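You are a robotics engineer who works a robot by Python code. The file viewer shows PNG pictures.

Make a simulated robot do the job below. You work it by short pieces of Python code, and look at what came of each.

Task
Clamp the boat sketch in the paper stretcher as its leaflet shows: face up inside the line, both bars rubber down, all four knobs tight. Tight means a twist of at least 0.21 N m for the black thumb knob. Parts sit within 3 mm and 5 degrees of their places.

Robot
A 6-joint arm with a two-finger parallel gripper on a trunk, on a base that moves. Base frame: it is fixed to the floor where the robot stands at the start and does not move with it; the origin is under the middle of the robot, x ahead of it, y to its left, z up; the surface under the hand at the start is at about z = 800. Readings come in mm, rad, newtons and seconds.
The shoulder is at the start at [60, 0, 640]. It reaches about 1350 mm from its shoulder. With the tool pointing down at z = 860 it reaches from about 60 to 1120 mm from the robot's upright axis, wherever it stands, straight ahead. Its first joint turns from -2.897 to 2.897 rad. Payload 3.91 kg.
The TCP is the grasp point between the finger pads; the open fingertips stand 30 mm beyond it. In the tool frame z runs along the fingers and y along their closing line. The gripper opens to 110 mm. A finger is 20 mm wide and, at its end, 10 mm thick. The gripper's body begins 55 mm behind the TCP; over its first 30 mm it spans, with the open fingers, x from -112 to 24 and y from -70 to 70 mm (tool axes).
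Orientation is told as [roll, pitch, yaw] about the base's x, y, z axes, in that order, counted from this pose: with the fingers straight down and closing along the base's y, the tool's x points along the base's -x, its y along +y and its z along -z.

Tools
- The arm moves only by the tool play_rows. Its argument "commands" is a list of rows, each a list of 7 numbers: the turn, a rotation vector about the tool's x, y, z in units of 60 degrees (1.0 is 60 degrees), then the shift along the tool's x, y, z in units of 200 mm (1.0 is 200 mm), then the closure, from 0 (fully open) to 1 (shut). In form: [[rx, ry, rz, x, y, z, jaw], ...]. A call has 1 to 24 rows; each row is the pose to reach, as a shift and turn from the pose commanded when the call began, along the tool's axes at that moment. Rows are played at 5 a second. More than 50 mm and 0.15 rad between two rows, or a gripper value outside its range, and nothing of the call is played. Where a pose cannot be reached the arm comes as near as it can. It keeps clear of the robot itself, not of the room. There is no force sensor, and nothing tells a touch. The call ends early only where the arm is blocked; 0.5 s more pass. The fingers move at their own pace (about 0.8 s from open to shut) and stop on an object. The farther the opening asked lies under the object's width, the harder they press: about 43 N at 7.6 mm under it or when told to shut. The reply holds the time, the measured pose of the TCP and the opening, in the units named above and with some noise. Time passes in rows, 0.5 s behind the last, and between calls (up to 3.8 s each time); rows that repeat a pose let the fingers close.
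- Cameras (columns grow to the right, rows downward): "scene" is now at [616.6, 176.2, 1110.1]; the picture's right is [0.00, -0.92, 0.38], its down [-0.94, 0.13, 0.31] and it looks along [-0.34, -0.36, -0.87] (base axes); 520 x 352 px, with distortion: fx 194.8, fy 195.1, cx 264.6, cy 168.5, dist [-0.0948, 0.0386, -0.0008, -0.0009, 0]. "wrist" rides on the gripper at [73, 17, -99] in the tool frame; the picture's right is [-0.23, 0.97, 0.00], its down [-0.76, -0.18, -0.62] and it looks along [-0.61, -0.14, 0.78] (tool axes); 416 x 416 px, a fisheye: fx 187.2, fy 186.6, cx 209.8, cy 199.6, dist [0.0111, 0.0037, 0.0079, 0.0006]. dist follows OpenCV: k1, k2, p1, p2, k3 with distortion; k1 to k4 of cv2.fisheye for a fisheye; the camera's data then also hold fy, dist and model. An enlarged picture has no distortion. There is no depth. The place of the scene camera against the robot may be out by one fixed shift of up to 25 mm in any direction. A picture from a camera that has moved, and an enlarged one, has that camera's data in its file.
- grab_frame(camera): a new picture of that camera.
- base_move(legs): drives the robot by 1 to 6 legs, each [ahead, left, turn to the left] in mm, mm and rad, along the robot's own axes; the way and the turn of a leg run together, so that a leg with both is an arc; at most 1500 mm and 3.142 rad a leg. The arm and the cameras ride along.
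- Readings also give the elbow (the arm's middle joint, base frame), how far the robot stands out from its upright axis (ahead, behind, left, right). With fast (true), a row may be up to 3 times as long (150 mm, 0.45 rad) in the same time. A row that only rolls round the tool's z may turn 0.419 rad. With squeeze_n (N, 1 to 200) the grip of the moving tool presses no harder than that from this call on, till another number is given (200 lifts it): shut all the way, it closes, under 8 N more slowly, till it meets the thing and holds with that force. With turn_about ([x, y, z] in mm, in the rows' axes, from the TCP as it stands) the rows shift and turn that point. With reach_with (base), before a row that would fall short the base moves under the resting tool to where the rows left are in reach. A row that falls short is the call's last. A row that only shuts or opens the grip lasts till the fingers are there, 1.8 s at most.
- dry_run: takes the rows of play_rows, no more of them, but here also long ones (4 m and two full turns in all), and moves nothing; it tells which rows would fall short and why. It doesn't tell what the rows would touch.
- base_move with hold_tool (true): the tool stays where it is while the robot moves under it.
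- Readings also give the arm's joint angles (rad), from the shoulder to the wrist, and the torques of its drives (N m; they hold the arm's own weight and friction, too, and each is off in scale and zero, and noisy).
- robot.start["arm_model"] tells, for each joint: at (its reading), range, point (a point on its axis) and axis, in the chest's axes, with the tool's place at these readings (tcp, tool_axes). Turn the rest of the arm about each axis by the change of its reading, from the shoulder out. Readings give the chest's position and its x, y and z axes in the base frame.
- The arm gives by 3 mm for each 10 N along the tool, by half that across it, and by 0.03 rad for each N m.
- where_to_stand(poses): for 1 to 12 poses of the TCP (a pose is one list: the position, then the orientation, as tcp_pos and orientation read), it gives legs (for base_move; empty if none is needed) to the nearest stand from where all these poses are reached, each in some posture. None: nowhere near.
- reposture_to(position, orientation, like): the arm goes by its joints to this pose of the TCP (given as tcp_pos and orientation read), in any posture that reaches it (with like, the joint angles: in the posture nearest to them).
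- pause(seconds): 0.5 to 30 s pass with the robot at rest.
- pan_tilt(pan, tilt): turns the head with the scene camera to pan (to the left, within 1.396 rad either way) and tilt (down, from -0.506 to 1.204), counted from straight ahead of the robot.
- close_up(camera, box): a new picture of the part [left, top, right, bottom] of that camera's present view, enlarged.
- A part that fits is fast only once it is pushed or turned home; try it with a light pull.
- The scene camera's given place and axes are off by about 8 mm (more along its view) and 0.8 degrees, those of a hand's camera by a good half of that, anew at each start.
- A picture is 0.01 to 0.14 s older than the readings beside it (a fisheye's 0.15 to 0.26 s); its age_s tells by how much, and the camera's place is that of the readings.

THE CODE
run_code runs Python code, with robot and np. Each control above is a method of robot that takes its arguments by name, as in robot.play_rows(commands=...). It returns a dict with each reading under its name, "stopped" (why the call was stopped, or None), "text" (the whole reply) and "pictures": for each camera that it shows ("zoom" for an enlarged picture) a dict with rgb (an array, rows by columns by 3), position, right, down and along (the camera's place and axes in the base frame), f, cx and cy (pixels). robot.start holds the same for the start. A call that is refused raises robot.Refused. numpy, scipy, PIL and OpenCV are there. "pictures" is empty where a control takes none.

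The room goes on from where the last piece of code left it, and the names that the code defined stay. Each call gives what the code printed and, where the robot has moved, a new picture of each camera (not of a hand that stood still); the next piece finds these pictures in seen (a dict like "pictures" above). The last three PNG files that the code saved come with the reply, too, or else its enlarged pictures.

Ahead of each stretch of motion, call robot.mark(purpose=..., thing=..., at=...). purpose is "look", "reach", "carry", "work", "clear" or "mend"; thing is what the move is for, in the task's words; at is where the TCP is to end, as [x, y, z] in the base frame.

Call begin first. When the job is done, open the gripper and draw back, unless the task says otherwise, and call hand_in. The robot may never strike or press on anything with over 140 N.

Request:
begin()

```text
The code runs in /workdir/runs/start0.
t: 0.0
tcp_pos: [550.7, 224.6, 1097.6]
orientation: [0.0, 0.001, 0.0]
opening: 109.9
joint angles: [-0.431, -0.093, 0.0, 1.62, 0.0, 1.613, 0.431]
joint torques: [-0.31, -14.19, -0.52, -17.99, -0.18, 0.06, 0.3]
elbow: [52.2, -0.1, 1236.4]
robot x, y, heading: [1.0, -1.6, -0.005]
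stands out: [666.0, 305.0, 305.0, 305.0]
chest position: [60.8, 0.8, 638.7]
chest axes: [[1.0, 0.0, -0.0024], [0.0, 1.0, -0.0007], [0.0024, 0.0007, 1.0]]
head pan, tilt: [-0.389, 0.342]
at 0 s; pictures: scene, wrist
```

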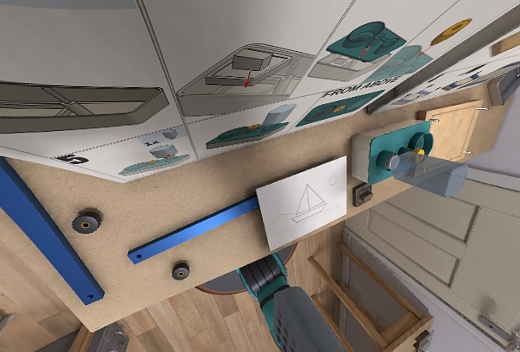

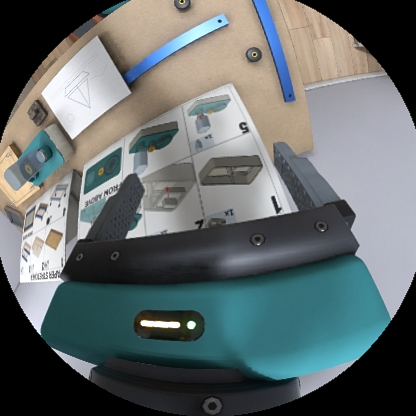

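```python
s=robot.start
for k,v in s.items():
    if k!='pictures': print(k, v)
for c,p in s['pictures'].items():
    print(c,{k:(v if k!='rgb' else v.shape) for k,v in p.items()})
print([a for a in dir(robot) if not a.startswith('_')])
from PIL import Image
Image.fromarray(s['pictures']['scene']['rgb']).resize((1560,1056),Image.LANCZOS).save('a.png')
Image.fromarray(s['pictures']['wrist']['rgb']).resize((1248,1248),Image.LANCZOS).save('b.png')
```

```text
stopped None
text t: 0.0
tcp_pos: [550.7, 224.6, 1097.6]
orientation: [0.0, 0.001, 0.0]
opening: 109.9
joint angles: [-0.431, -0.093, 0.0, 1.62, 0.0, 1.613, 0.431]
joint torques: [-0.31, -14.19, -0.52, -17.99, -0.18, 0.06, 0.3]
elbow: [52.2, -0.1, 1236.4]
robot x, y, heading: [1.0, -1.6, -0.005]
stands out: [666.0, 305.0, 305.0, 305.0]
chest position: [60.8, 0.8, 638.7]
chest axes: [[1.0, 0.0, -0.0024], [0.0, 1.0, -0.0007], [0.0024, 0.0007, 1.0]]
head pan, tilt: [-0.389, 0.342]
t 0.0
tcp_pos [550.7, 224.6, 1097.6]
orientation [0.0, 0.001, 0.0]
opening 109.9
joint angles [-0.431, -0.093, 0.0, 1.62, 0.0, 1.613, 0.431]
joint torques [-0.31, -14.19, -0.52, -17.99, -0.18, 0.06, 0.3]
elbow [52.2, -0.1, 1236.4]
robot x, y, heading [1.0, -1.6, -0.005]
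stands out [666.0, 305.0, 305.0, 305.0]
chest position [60.8, 0.8, 638.7]
chest axes [[1.0, 0.0, -0.0024], [0.0, 1.0, -0.0007], [0.0024, 0.0007, 1.0]]
head pan, tilt [-0.389, 0.342]
arm_model {'at': [-0.4304, -0.09268, 0.0, 1.62054, -0.0007, 1.61234, 0.43022], 'range': [[-2.86234, 2.86234], [-1.46608, 2.05949], [0.0, 0.0], [0.03491, 2.56563], [-2.86234, 2.86234], [-2.00713, 2.00713], [-3.00197, 3.00197]], 'point': [[-1.2, -0.3, -149.3], [-1.5, -0.4, 0.7], [-16.9, -7.4, 177.7], [-11.0, -4.5, 595.2], [146.1, 67.6, 649.3], [483.9, 222.7, 666.2], [484.2, 222.7, 596.2]], 'axis': [[0.0024, 0.0007, -1.0], [-0.4172, 0.9088, -0.0004], [0.0, 0.0, 0.0], [-0.4172, 0.9088, -0.0004], [0.9079, 0.4168, 0.0454], [-0.4172, 0.9088, -0.0011], [0.004, 0.0006, -1.0]], 'slides': [False, False, False, False, False, False, False], 'tcp': [484.7, 222.8, 461.2], 'tool_axes': [[-1.0, -0.0001, -0.004], [-0.0001, 1.0, 0.0006], [0.004, 0.0006, -1.0]]}
scene {'position': array([ 616.6,  176.2, 1110.1]), 'right': array([ 4.000e-04, -9.246e-01,  3.809e-01]), 'down': array([-0.9421,  0.1274,  0.3102]), 'along': array([-0.3354, -0.3589, -0.871 ]), 'f': 194.8, 'cx': 264.6, 'cy': 168.5, 'fy': 195.1, 'dist': array([-0.0948,  0.0386, -0.0008, -0.0009,  0.    ]), 'model': 'radial', 'age_s': 0.033, 'rgb': (352, 520, 3)}
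wrist {'position': array([ 477.5,  240.6, 1197.4]), 'right': array([ 0.2269,  0.9739, -0.0017]), 'down': array([ 0.7625, -0.1766,  0.6224]), 'along': array([ 0.6059, -0.1425, -0.7826]), 'f': 187.2, 'cx': 209.8, 'cy': 199.6, 'fy': 186.6, 'dist': array([0.0111, 0.0037, 0.0079, 0.0006]), 'model': 'fisheye', 'age_s': 0.258, 'rgb': (416, 416, 3)}
['Refused', 'start']
at 0 s; pictures: a.png, b.png
```

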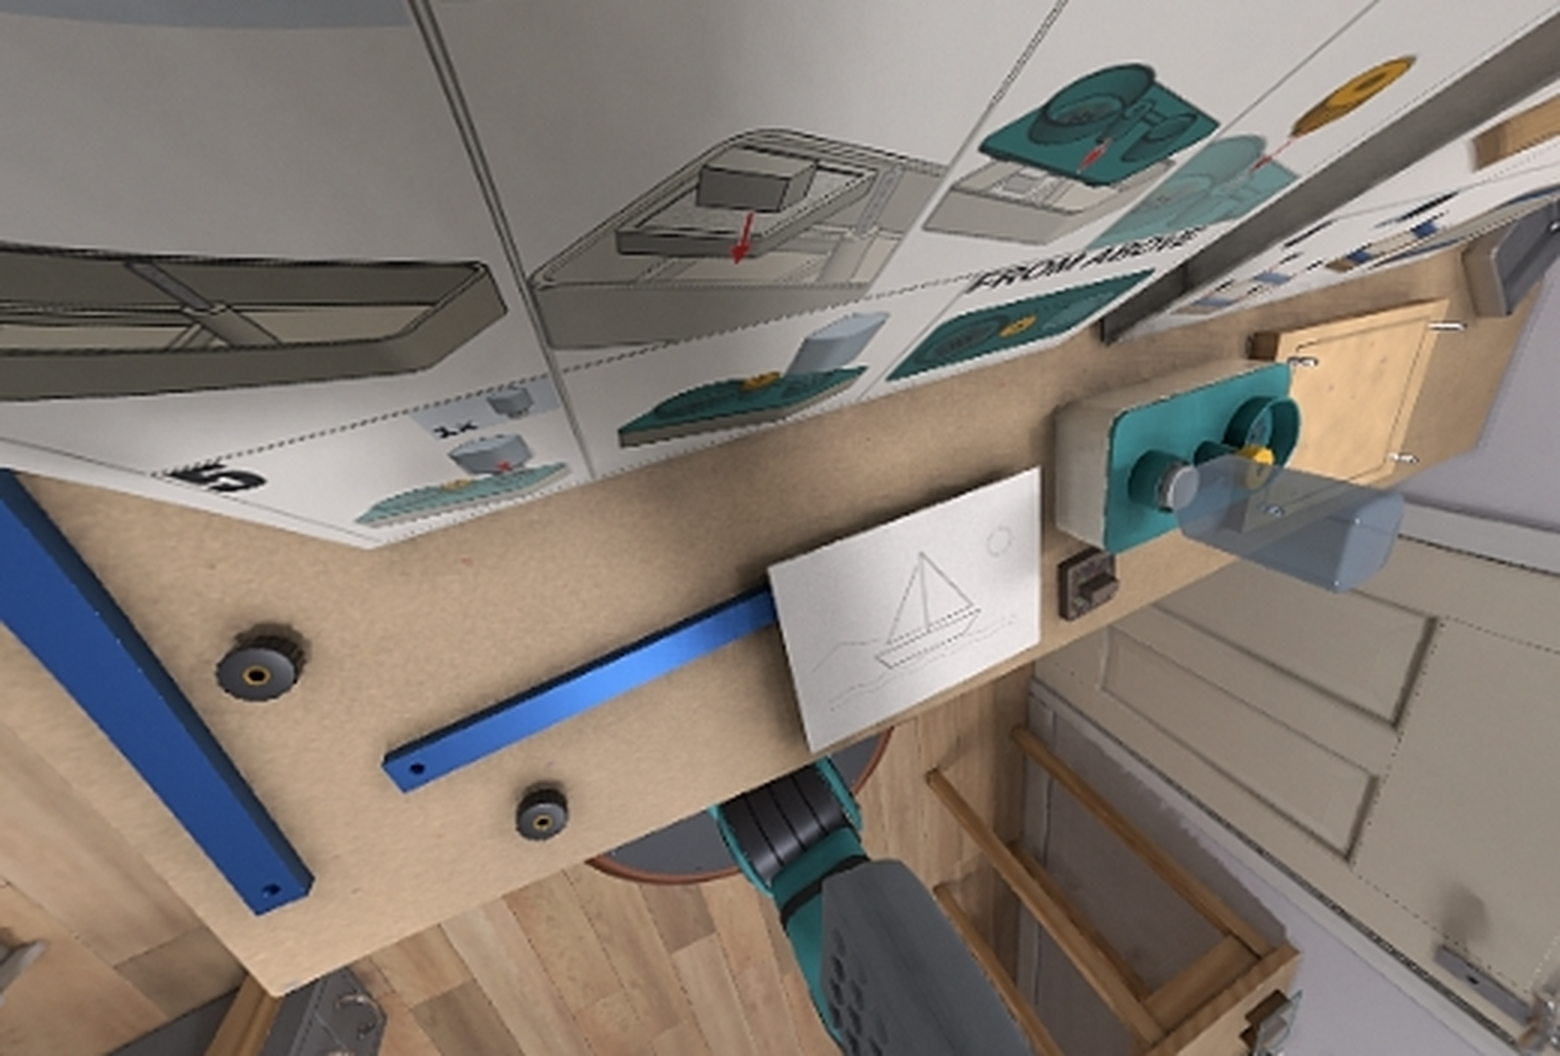

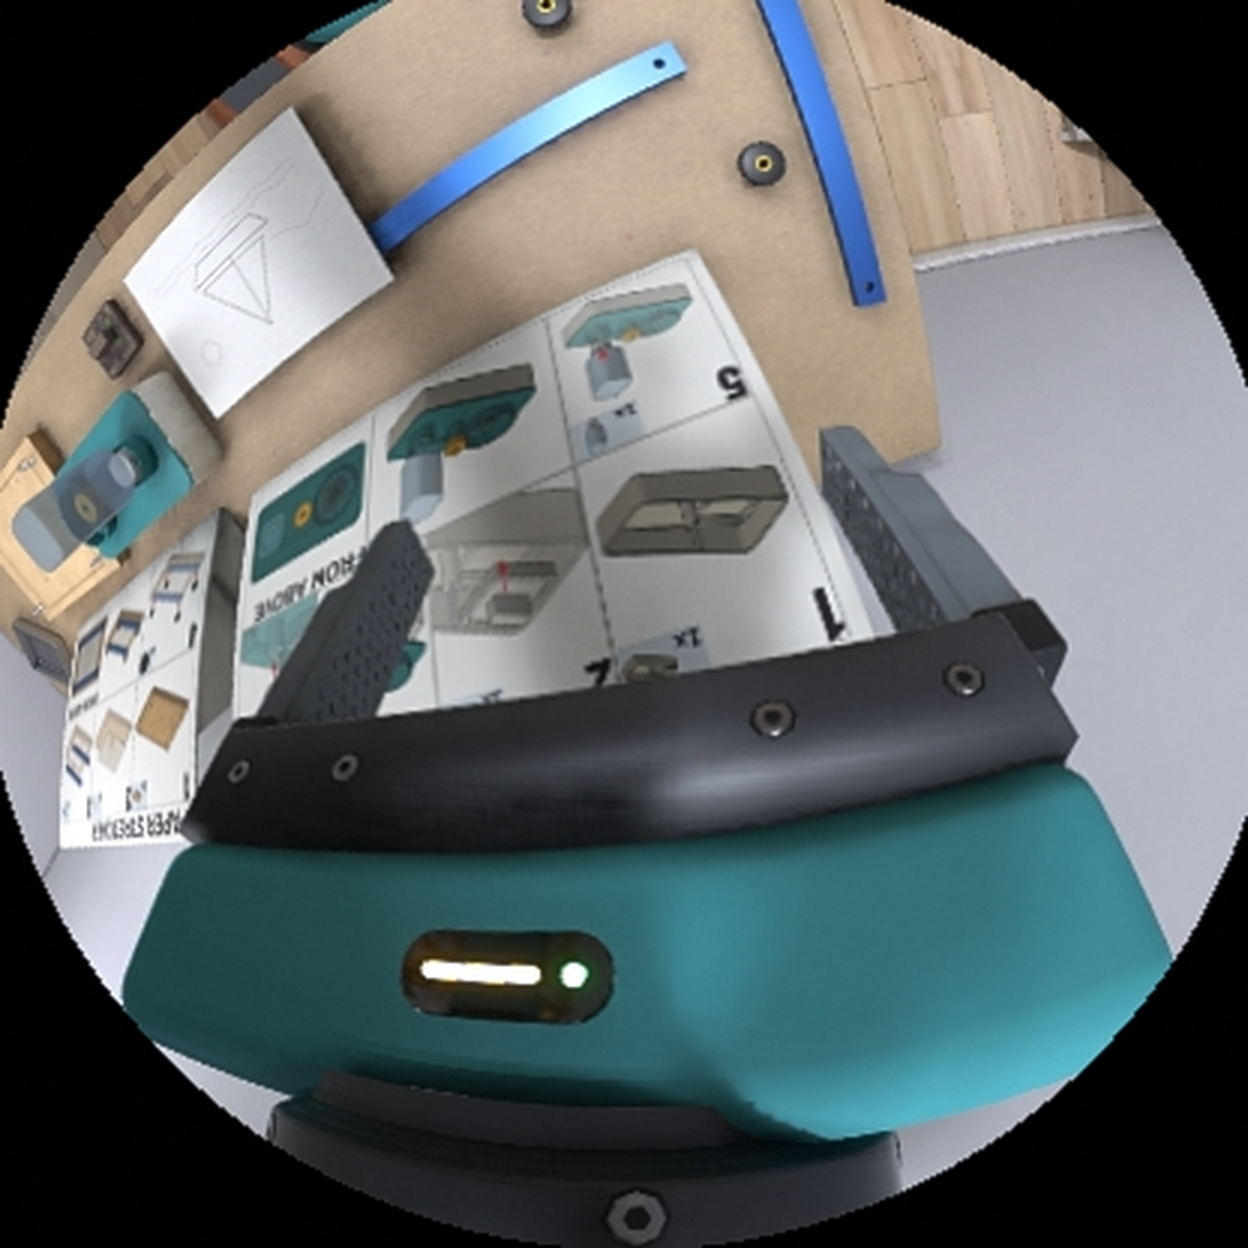

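```python
import cv2, json
from PIL import Image
def save(p,name,scale=1):
    im=Image.fromarray(p['rgb'])
    if scale!=1: im=im.resize((int(im.width*scale),int(im.height*scale)),Image.LANCZOS)
    im.save(name)
def info(p): return {k:(np.round(v,4).tolist() if isinstance(v,np.ndarray) and k!='rgb' else (v if k!='rgb' else v.shape)) for k,v in p.items()}
r=robot.close_up(camera='wrist',box=[10,165,110,290]); z1=r['pictures']['zoom']; print(r['text']); print(info(z1)); save(z1,'a.png')
r=robot.close_up(camera='scene',box=[370,40,520,200]); z2=r['pictures']['zoom']; print(info(z2)); save(z2,'b.png')
```

```text
0.91 times; it has an f, cx and cy of its own
{'position': [477.5, 240.6, 1197.4], 'right': [0.2269, 0.9739, -0.0017], 'down': [0.7625, -0.1766, 0.6224], 'along': [0.6059, -0.1425, -0.7826], 'f': 170.1, 'cx': 364.6, 'cy': 51.0, 'age_s': 0.258, 'rgb': (416, 416, 3)}
{'position': [616.6, 176.2, 1110.1], 'right': [0.0004, -0.9246, 0.3809], 'down': [-0.9421, 0.1274, 0.3102], 'along': [-0.3354, -0.3589, -0.871], 'f': 406.1, 'cx': -86.0, 'cy': 283.0, 'age_s': 0.033, 'rgb': (353, 520, 3)}
at 0 s; pictures: a.png, b.png
```

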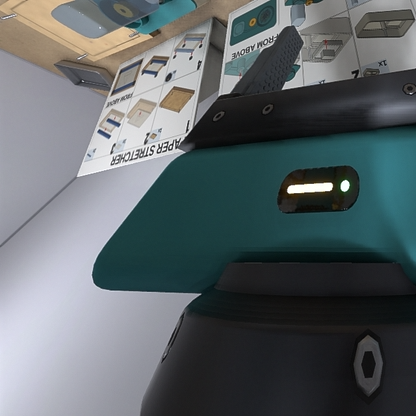

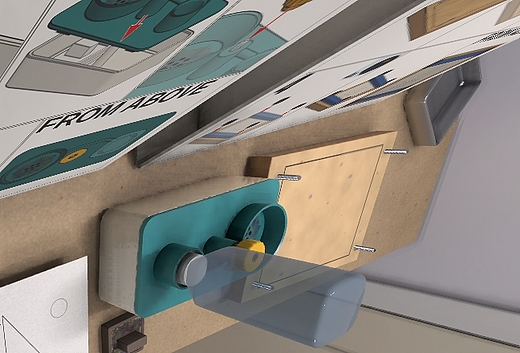

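```python
r=robot.close_up(camera='wrist',box=[22,195,70,280]); z1=r['pictures']['zoom']; print(r['text']); print(info(z1)); 
Image.fromarray(z1['rgb']).rotate(180).resize((1040,1040),Image.LANCZOS).save('a.png')
r=robot.close_up(camera='scene',box=[410,80,510,185]); z2=r['pictures']['zoom']; print(r['text']);print(info(z2)); save(z2,'b.png',2)
r=robot.close_up(camera='scene',box=[480,55,520,110]); z2=r['pictures']['zoom']; print(r['text']);print(info(z2)); save(z2,'c.png',2)
```

```text
3.00 times; it has an f, cx and cy of its own
{'position': [477.5, 240.6, 1197.4], 'right': [0.2269, 0.9739, -0.0017], 'down': [0.7625, -0.1766, 0.6224], 'along': [0.6059, -0.1425, -0.7826], 'f': 560.8, 'cx': 924.5, 'cy': 20.5, 'age_s': 0.258, 'rgb': (416, 416, 3)}
3.17 times; it has an f, cx and cy of its own
{'position': [616.6, 176.2, 1110.1], 'right': [0.0004, -0.9246, 0.3809], 'down': [-0.9421, 0.1274, 0.3102], 'along': [-0.3354, -0.3589, -0.871], 'f': 617.3, 'cx': -391.4, 'cy': 296.7, 'age_s': 0.033, 'rgb': (353, 520, 3)}
6.04 times; it has an f, cx and cy of its own
{'position': [616.6, 176.2, 1110.1], 'right': [0.0004, -0.9246, 0.3809], 'down': [-0.9421, 0.1274, 0.3102], 'along': [-0.3354, -0.3589, -0.871], 'f': 1176.0, 'cx': -1229.1, 'cy': 718.0, 'age_s': 0.033, 'rgb': (353, 520, 3)}
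at 0 s; pictures: a.png, b.png, c.png
```

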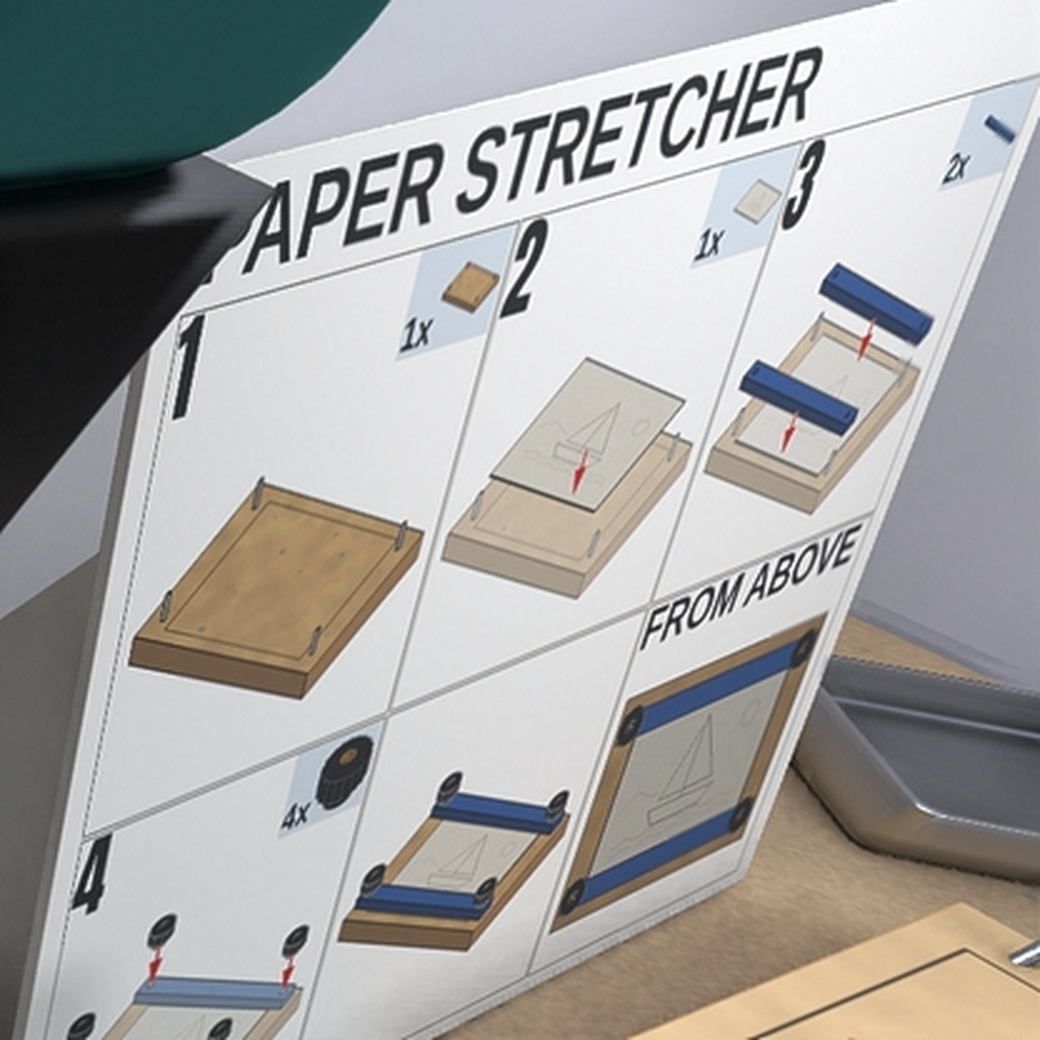

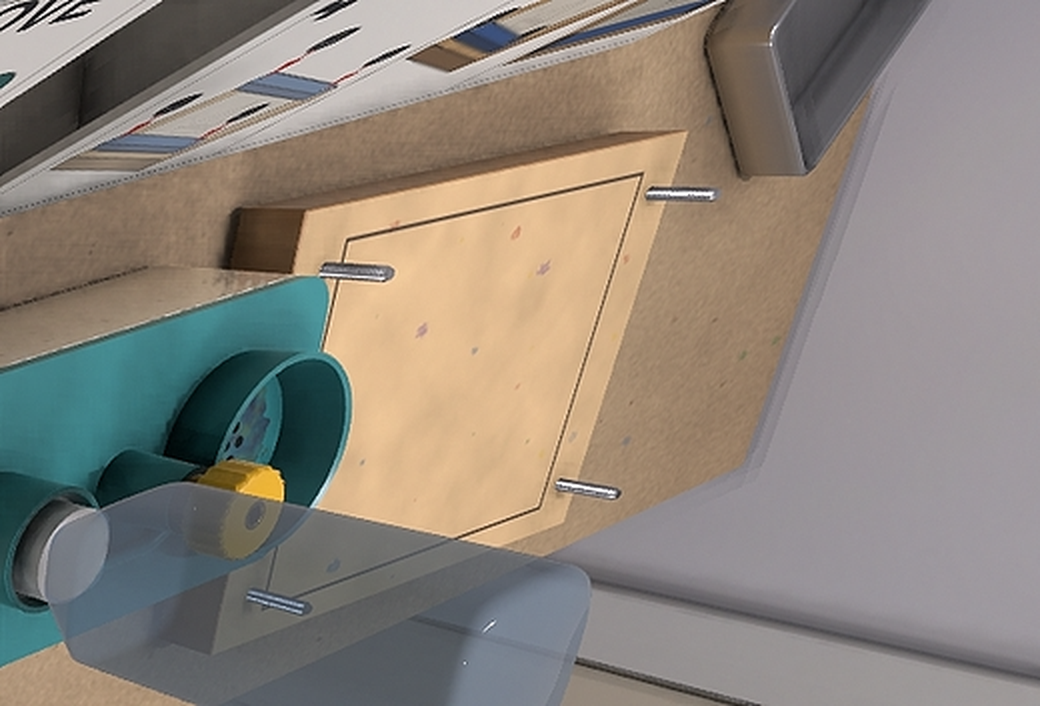

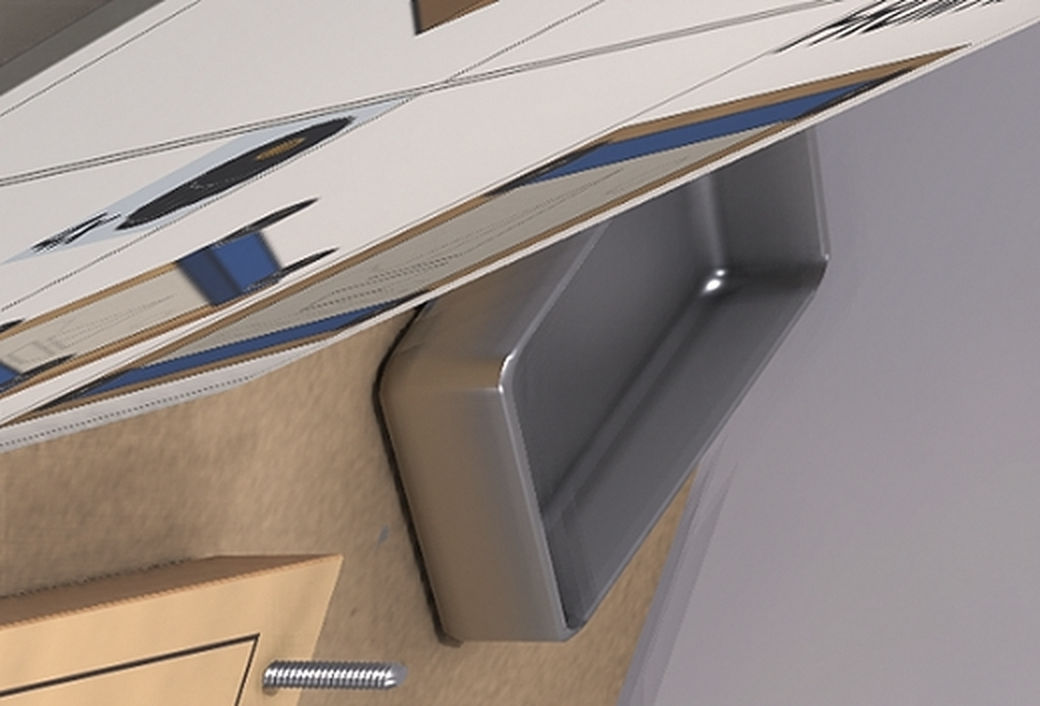

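```python
def zoom(cam,box,name=None,scale=2):
    r=robot.close_up(camera=cam,box=[int(b) for b in box]); z=r['pictures']['zoom']
    if name: save(z,name,scale)
    return z
za=zoom('scene',[235,145,385,260],'a.png')
zb=zoom('scene',[50,190,200,310],'b.png')
zc=zoom('wrist',[20,20,145,145],'c.png')
```

```text
at 0 s; pictures: a.png, b.png, c.png
```

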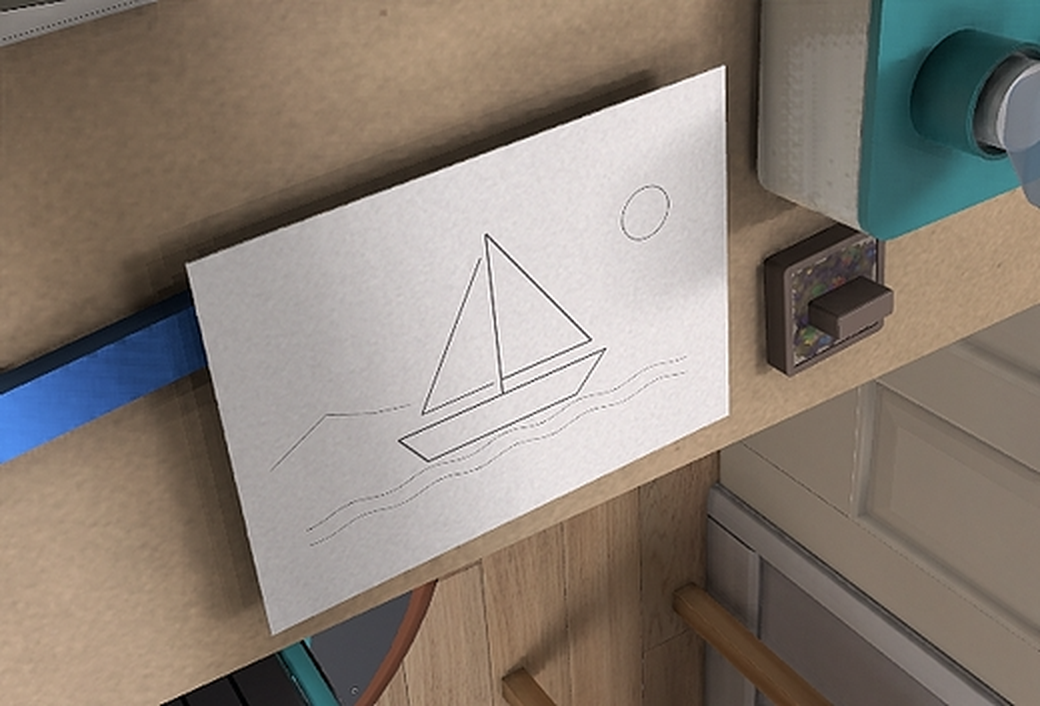

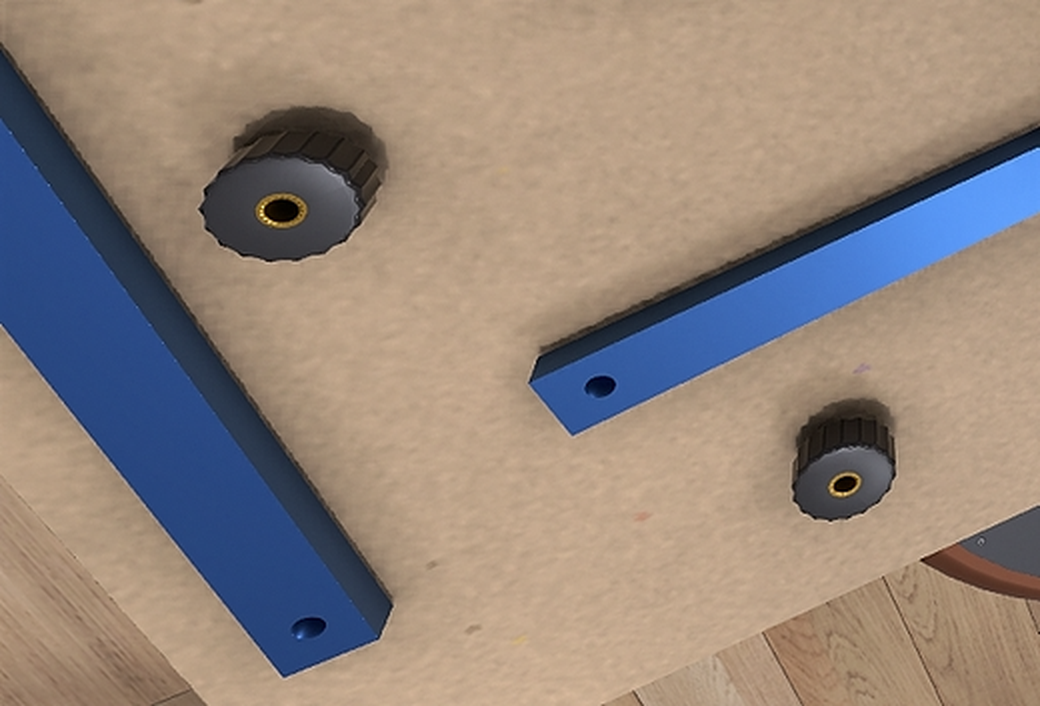

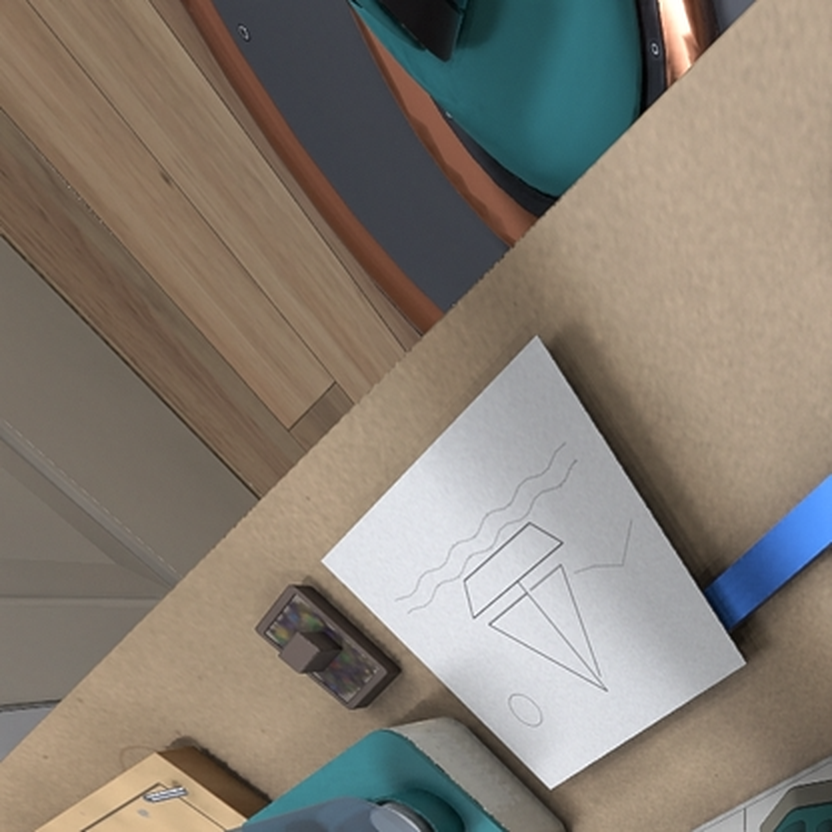

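```python
def ray(p,u,v):
    u=np.asarray(u,float); v=np.asarray(v,float)
    m=p.get('model'); fy=p.get('fy',p['f'])
    if m=='fisheye':
        K=np.array([[p['f'],0,p['cx']],[0,fy,p['cy']],[0,0,1]])
        xd=(u-p['cx'])/p['f']; yd=(v-p['cy'])/fy; td=np.hypot(xd,yd); th=td.copy(); k=p['dist']
        for _ in range(20):
            f=th*(1+k[0]*th**2+k[1]*th**4+k[2]*th**6+k[3]*th**8)-td
            df=1+3*k[0]*th**2+5*k[1]*th**4+7*k[2]*th**6+9*k[3]*th**8
            th=th-f/df
        c=np.array([np.sin(th)*xd/max(td,1e-9),np.sin(th)*yd/max(td,1e-9),np.cos(th)])
    elif m=='radial':
        K=np.array([[p['f'],0,p['cx']],[0,fy,p['cy']],[0,0,1]])
        q=cv2.undistortPointsIter(np.array([[[u,v]]],float),K,np.array(p['dist']),None,None,(3,100,1e-9))[0,0]
        c=np.array([q[0],q[1],1])
    else:
        c=np.array([(u-p['cx'])/p['f'],(v-p['cy'])/fy,1])
    d=c[0]*np.array(p['right'])+c[1]*np.array(p['down'])+c[2]*np.array(p['along'])
    return np.array(p['position'],float), d/np.linalg.norm(d)
def onz(p,u,v,z):
    o,d=ray(p,u,v); return o+d*(z-o[2])/d[2]
def proj(p,X):
    X=np.asarray(X,float); D=X-np.array(p['position'])
    c=np.stack([D@p['right'],D@p['down'],D@p['along']],-1)
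    m=p.get('model'); fy=p.get('fy',p['f'])
    if m=='fisheye':
        r=np.hypot(c[...,0],c[...,1]); th=np.arctan2(r,c[...,2]); k=p['dist']
        td=th*(1+k[0]*th**2+k[1]*th**4+k[2]*th**6+k[3]*th**8); s=td/np.maximum(r,1e-9)
        x=c[...,0]*s; y=c[...,1]*s
    else:
        zz=np.where(c[...,2]>1e-3,c[...,2],np.nan)
        x=c[...,0]/zz; y=c[...,1]/zz
        if m=='radial':
            k1,k2,p1,p2,k3=p['dist']; r2=x*x+y*y; g=1+k1*r2+k2*r2**2+k3*r2**3
            x,y=x*g+2*p1*x*y+p2*(r2+2*x*x), y*g+p1*(r2+2*y*y)+2*p2*x*y
    return np.stack([p['f']*x+p['cx'],fy*y+p['cy']],-1)
def tri(obs):
    A=np.zeros((3,3)); b=np.zeros(3); R=[]
    for p,u,v in obs:
        o,d=ray(p,u,v); M=np.eye(3)-np.outer(d,d); A+=M; b+=M@o; R.append((o,M))
    X=np.linalg.solve(A,b); return X,[round(float(np.linalg.norm(M@(X-o))),1) for o,M in R]
def ortho(p,x0,x1,y0,y1,z,res=1.0):
    # image up=+x, right=-y
    xs=np.arange(x1,x0,-res); ys=np.arange(y1,y0,-res)
    Y,X=np.meshgrid(ys,xs); P=np.stack([X,Y,np.full_like(X,z)],-1)
    uv=np.nan_to_num(proj(p,P),nan=-1).astype(np.float32)
    return cv2.remap(p['rgb'],uv[...,0],uv[...,1],cv2.INTER_CUBIC)
np.set_printoptions(precision=1,suppress=True)
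h=lambda x:(x-0.5)/2
for n,a,b in [('far-left',(187,263),(746,662)),('far-right',(725,65),(552,790)),('near-right',(729,416),(322,560)),('near-left',(272,635),(538,335))]:
    print(n,tri([(za,h(a[0]),h(a[1])),(zc,h(b[0]),h(b[1]))]))
S=robot.start['pictures']['scene']; W=robot.start['pictures']['wrist']
t=lambda x:(x-1)/3
for n,a,b in [('knob1',(257,675),(763,163)),('knob2',(542,821),(546,3)),('bar1 hole',(417,768),(659,64))]:
    print(n,tri([(S,t(a[0]),t(a[1])),(W,t(b[0]),t(b[1]))]))
im=ortho(S,250,900,-900,550,800,1.0); Image.fromarray(im).save('a.png')
im=ortho(W,250,900,-900,550,800,1.0); Image.fromarray(im).save('b.png')
```

```text
far-left (array([466.5,  74. , 812.5]), [3.7, 3.7])
far-right (array([ 509.3, -120.6,  820.5]), [3.8, 3.8])
near-right (array([ 360.6, -152. ,  819. ]), [3.7, 3.7])
near-left (array([319.1,  46. , 816.8]), [3.6, 3.6])
knob1 (array([452.8, 330.3, 808. ]), [1.4, 1.4])
knob2 (array([317.1, 222.7, 807.5]), [2.1, 2.1])
bar1 hole (array([375. , 279.9, 803.6]), [1.9, 1.9])
at 0 s; pictures: a.png, b.png
```

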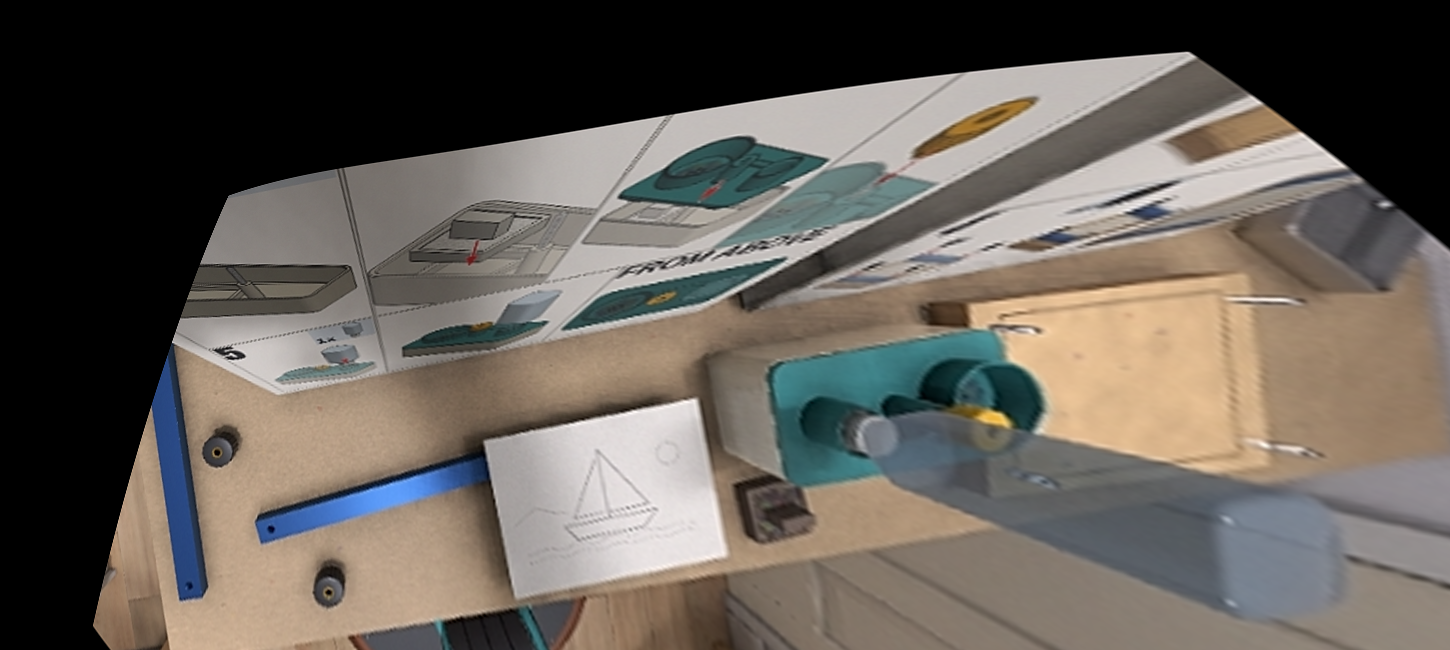

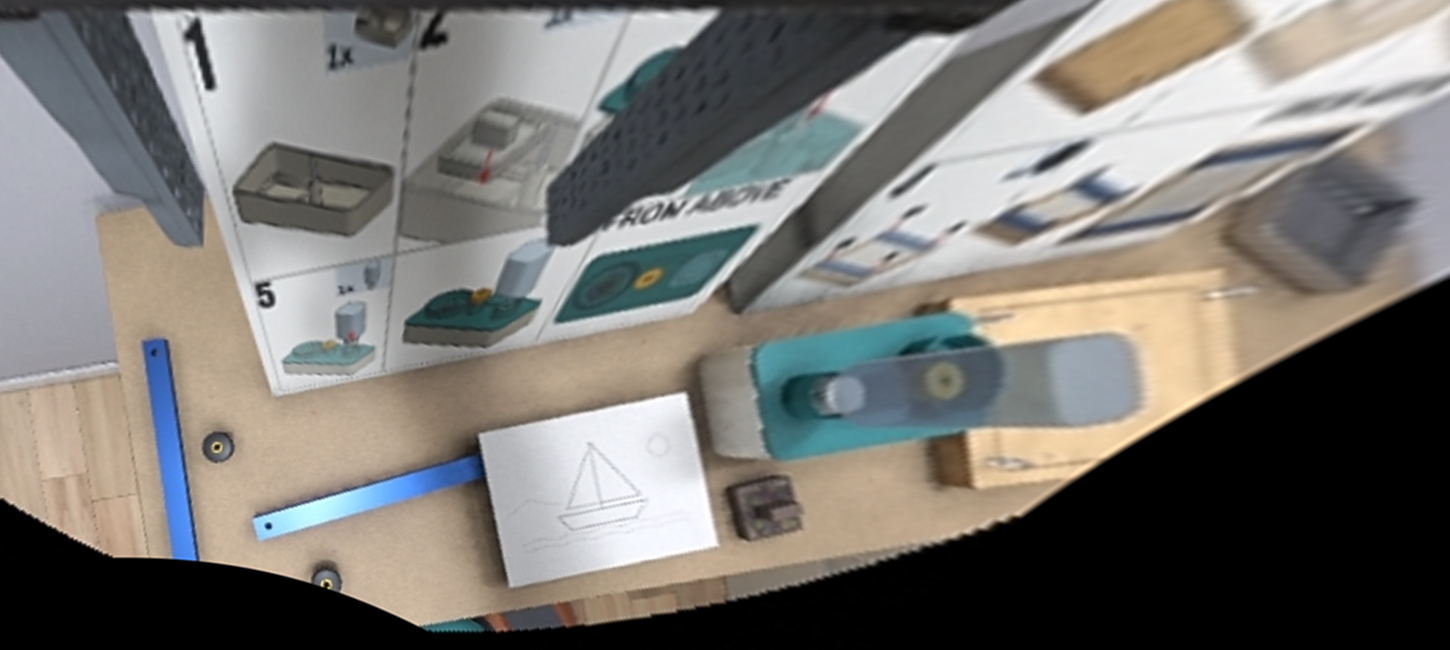

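```python
zd=zoom('wrist',[0,115,85,230],'a.png',2.5)
ze=zoom('wrist',[160,0,320,160],'b.png',2.5)
zf=zoom('scene',[330,100,440,220],'c.png',2)
for u,v in [(310,258),(340,245),(345,228),(430,330)]:
    print(onz(S,u,v,0), onz(S,u,v,700))
```

```text
[-746.8 -734.6    0. ] [ 112.9 -160.3  700. ]
[ -720.5 -1086.9     0. ] [ 122.7 -290.4  700. ]
[ -524.9 -1111.1     0. ] [ 194.9 -299.4  700. ]
[-4441.5 -4523.4     0. ] [-1252.  -1559.9   700. ]
at 0 s; pictures: a.png, b.png, c.png
```

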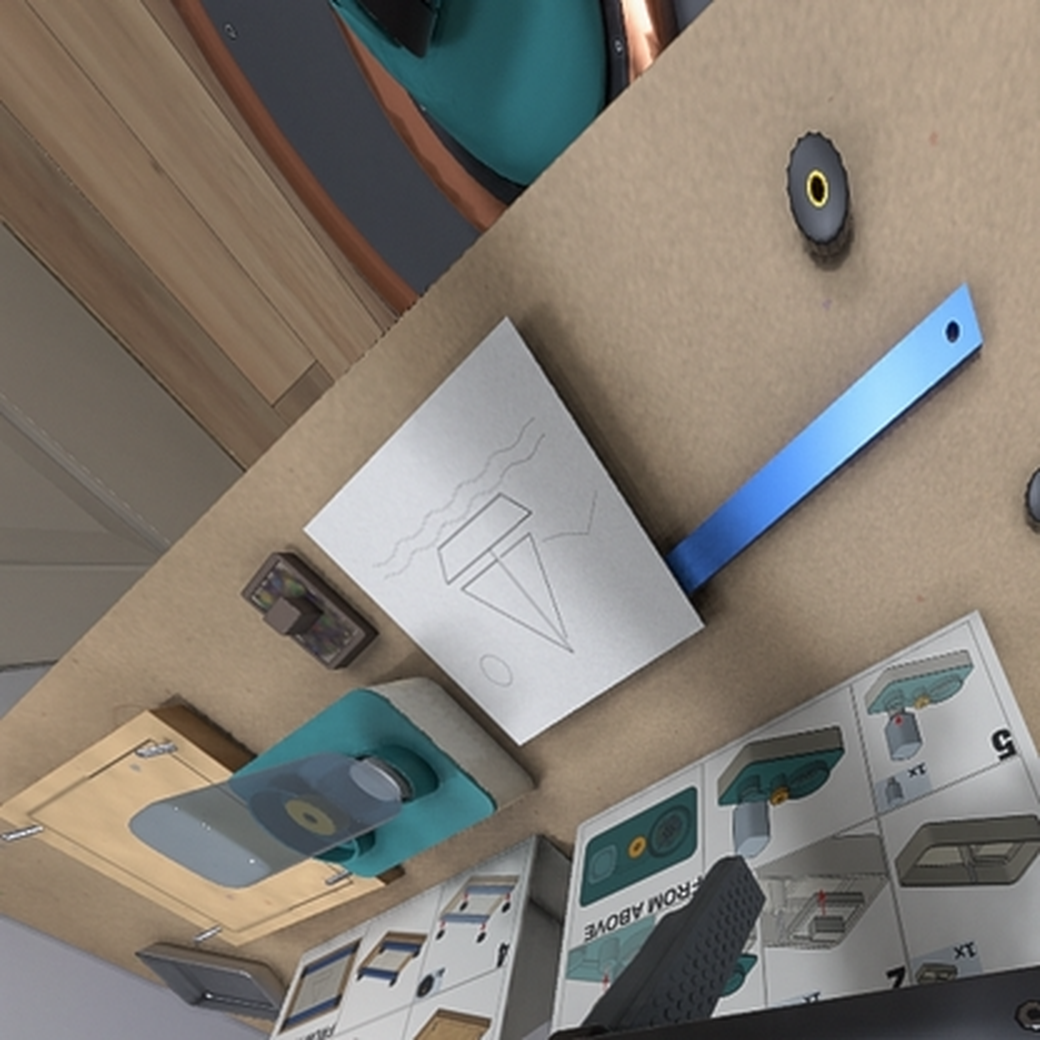

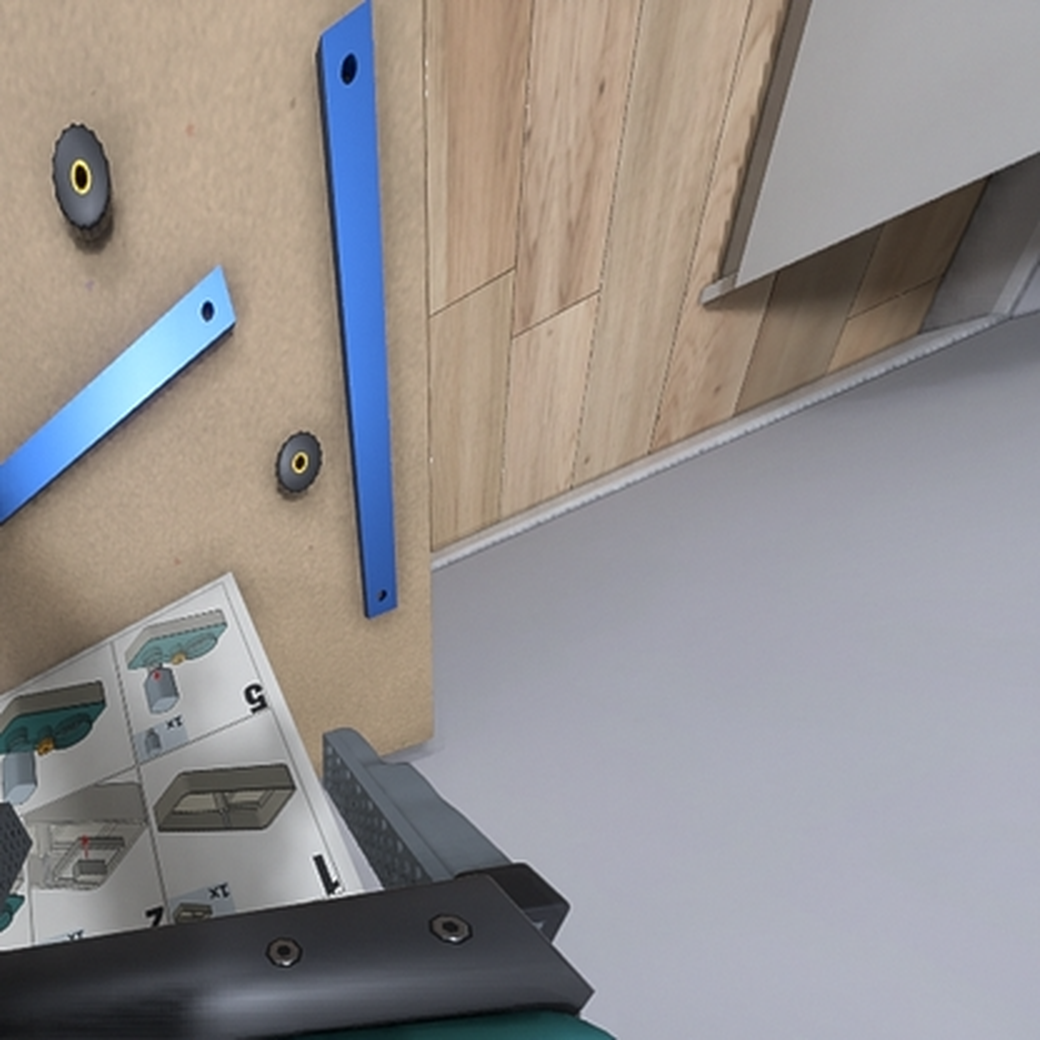

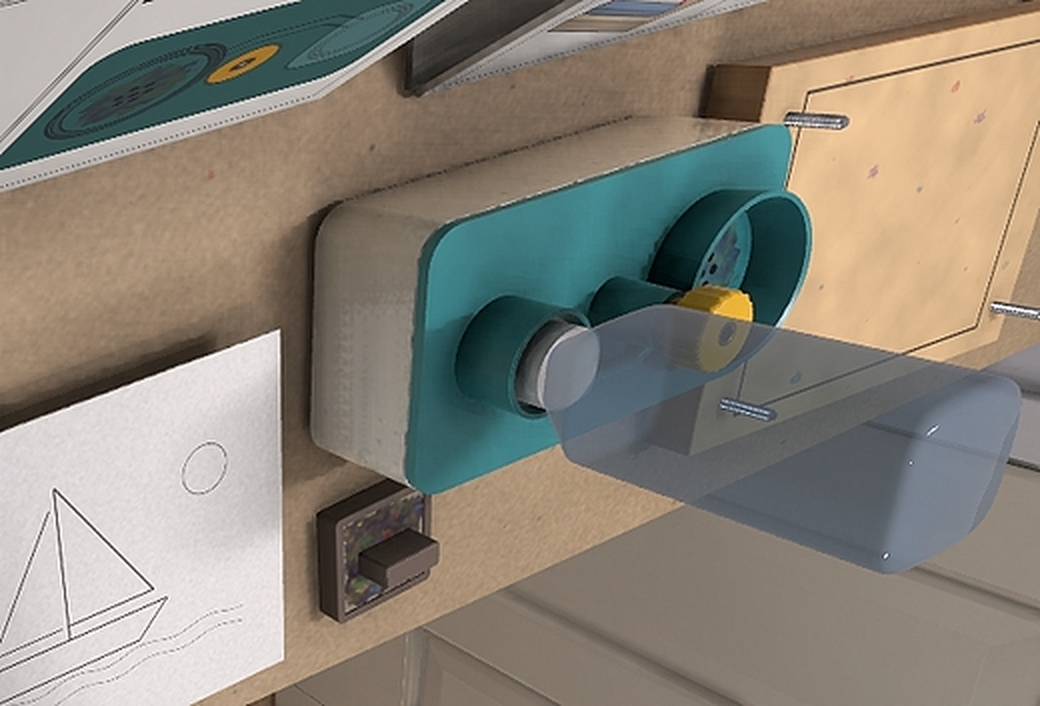

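```python
im=ortho(S,-1500,500,-1400,1000,0,2.0); 
cv2.circle(im,(500,250),152,(255,0,0),1)
Image.fromarray(im).save('a.png')
# board features in both cameras
zs=zoom('scene',[410,80,510,185],'b.png',2)
zw=zoom('wrist',[0,140,45,215],'c.png',2.5)
print(info(zs),info(zw))
```

```text
{'position': [616.6, 176.2, 1110.1], 'right': [0.0004, -0.9246, 0.3809], 'down': [-0.9421, 0.1274, 0.3102], 'along': [-0.3354, -0.3589, -0.871], 'f': 617.3, 'cx': -391.4, 'cy': 296.7, 'age_s': 0.033, 'rgb': (353, 520, 3)} {'position': [477.5, 240.6, 1197.4], 'right': [0.2269, 0.9739, -0.0017], 'down': [0.7625, -0.1766, 0.6224], 'along': [0.6059, -0.1425, -0.7826], 'f': 182.1, 'cx': 390.3, 'cy': 390.3, 'age_s': 0.258, 'rgb': (416, 416, 3)}
at 0 s; pictures: a.png, b.png, c.png
```

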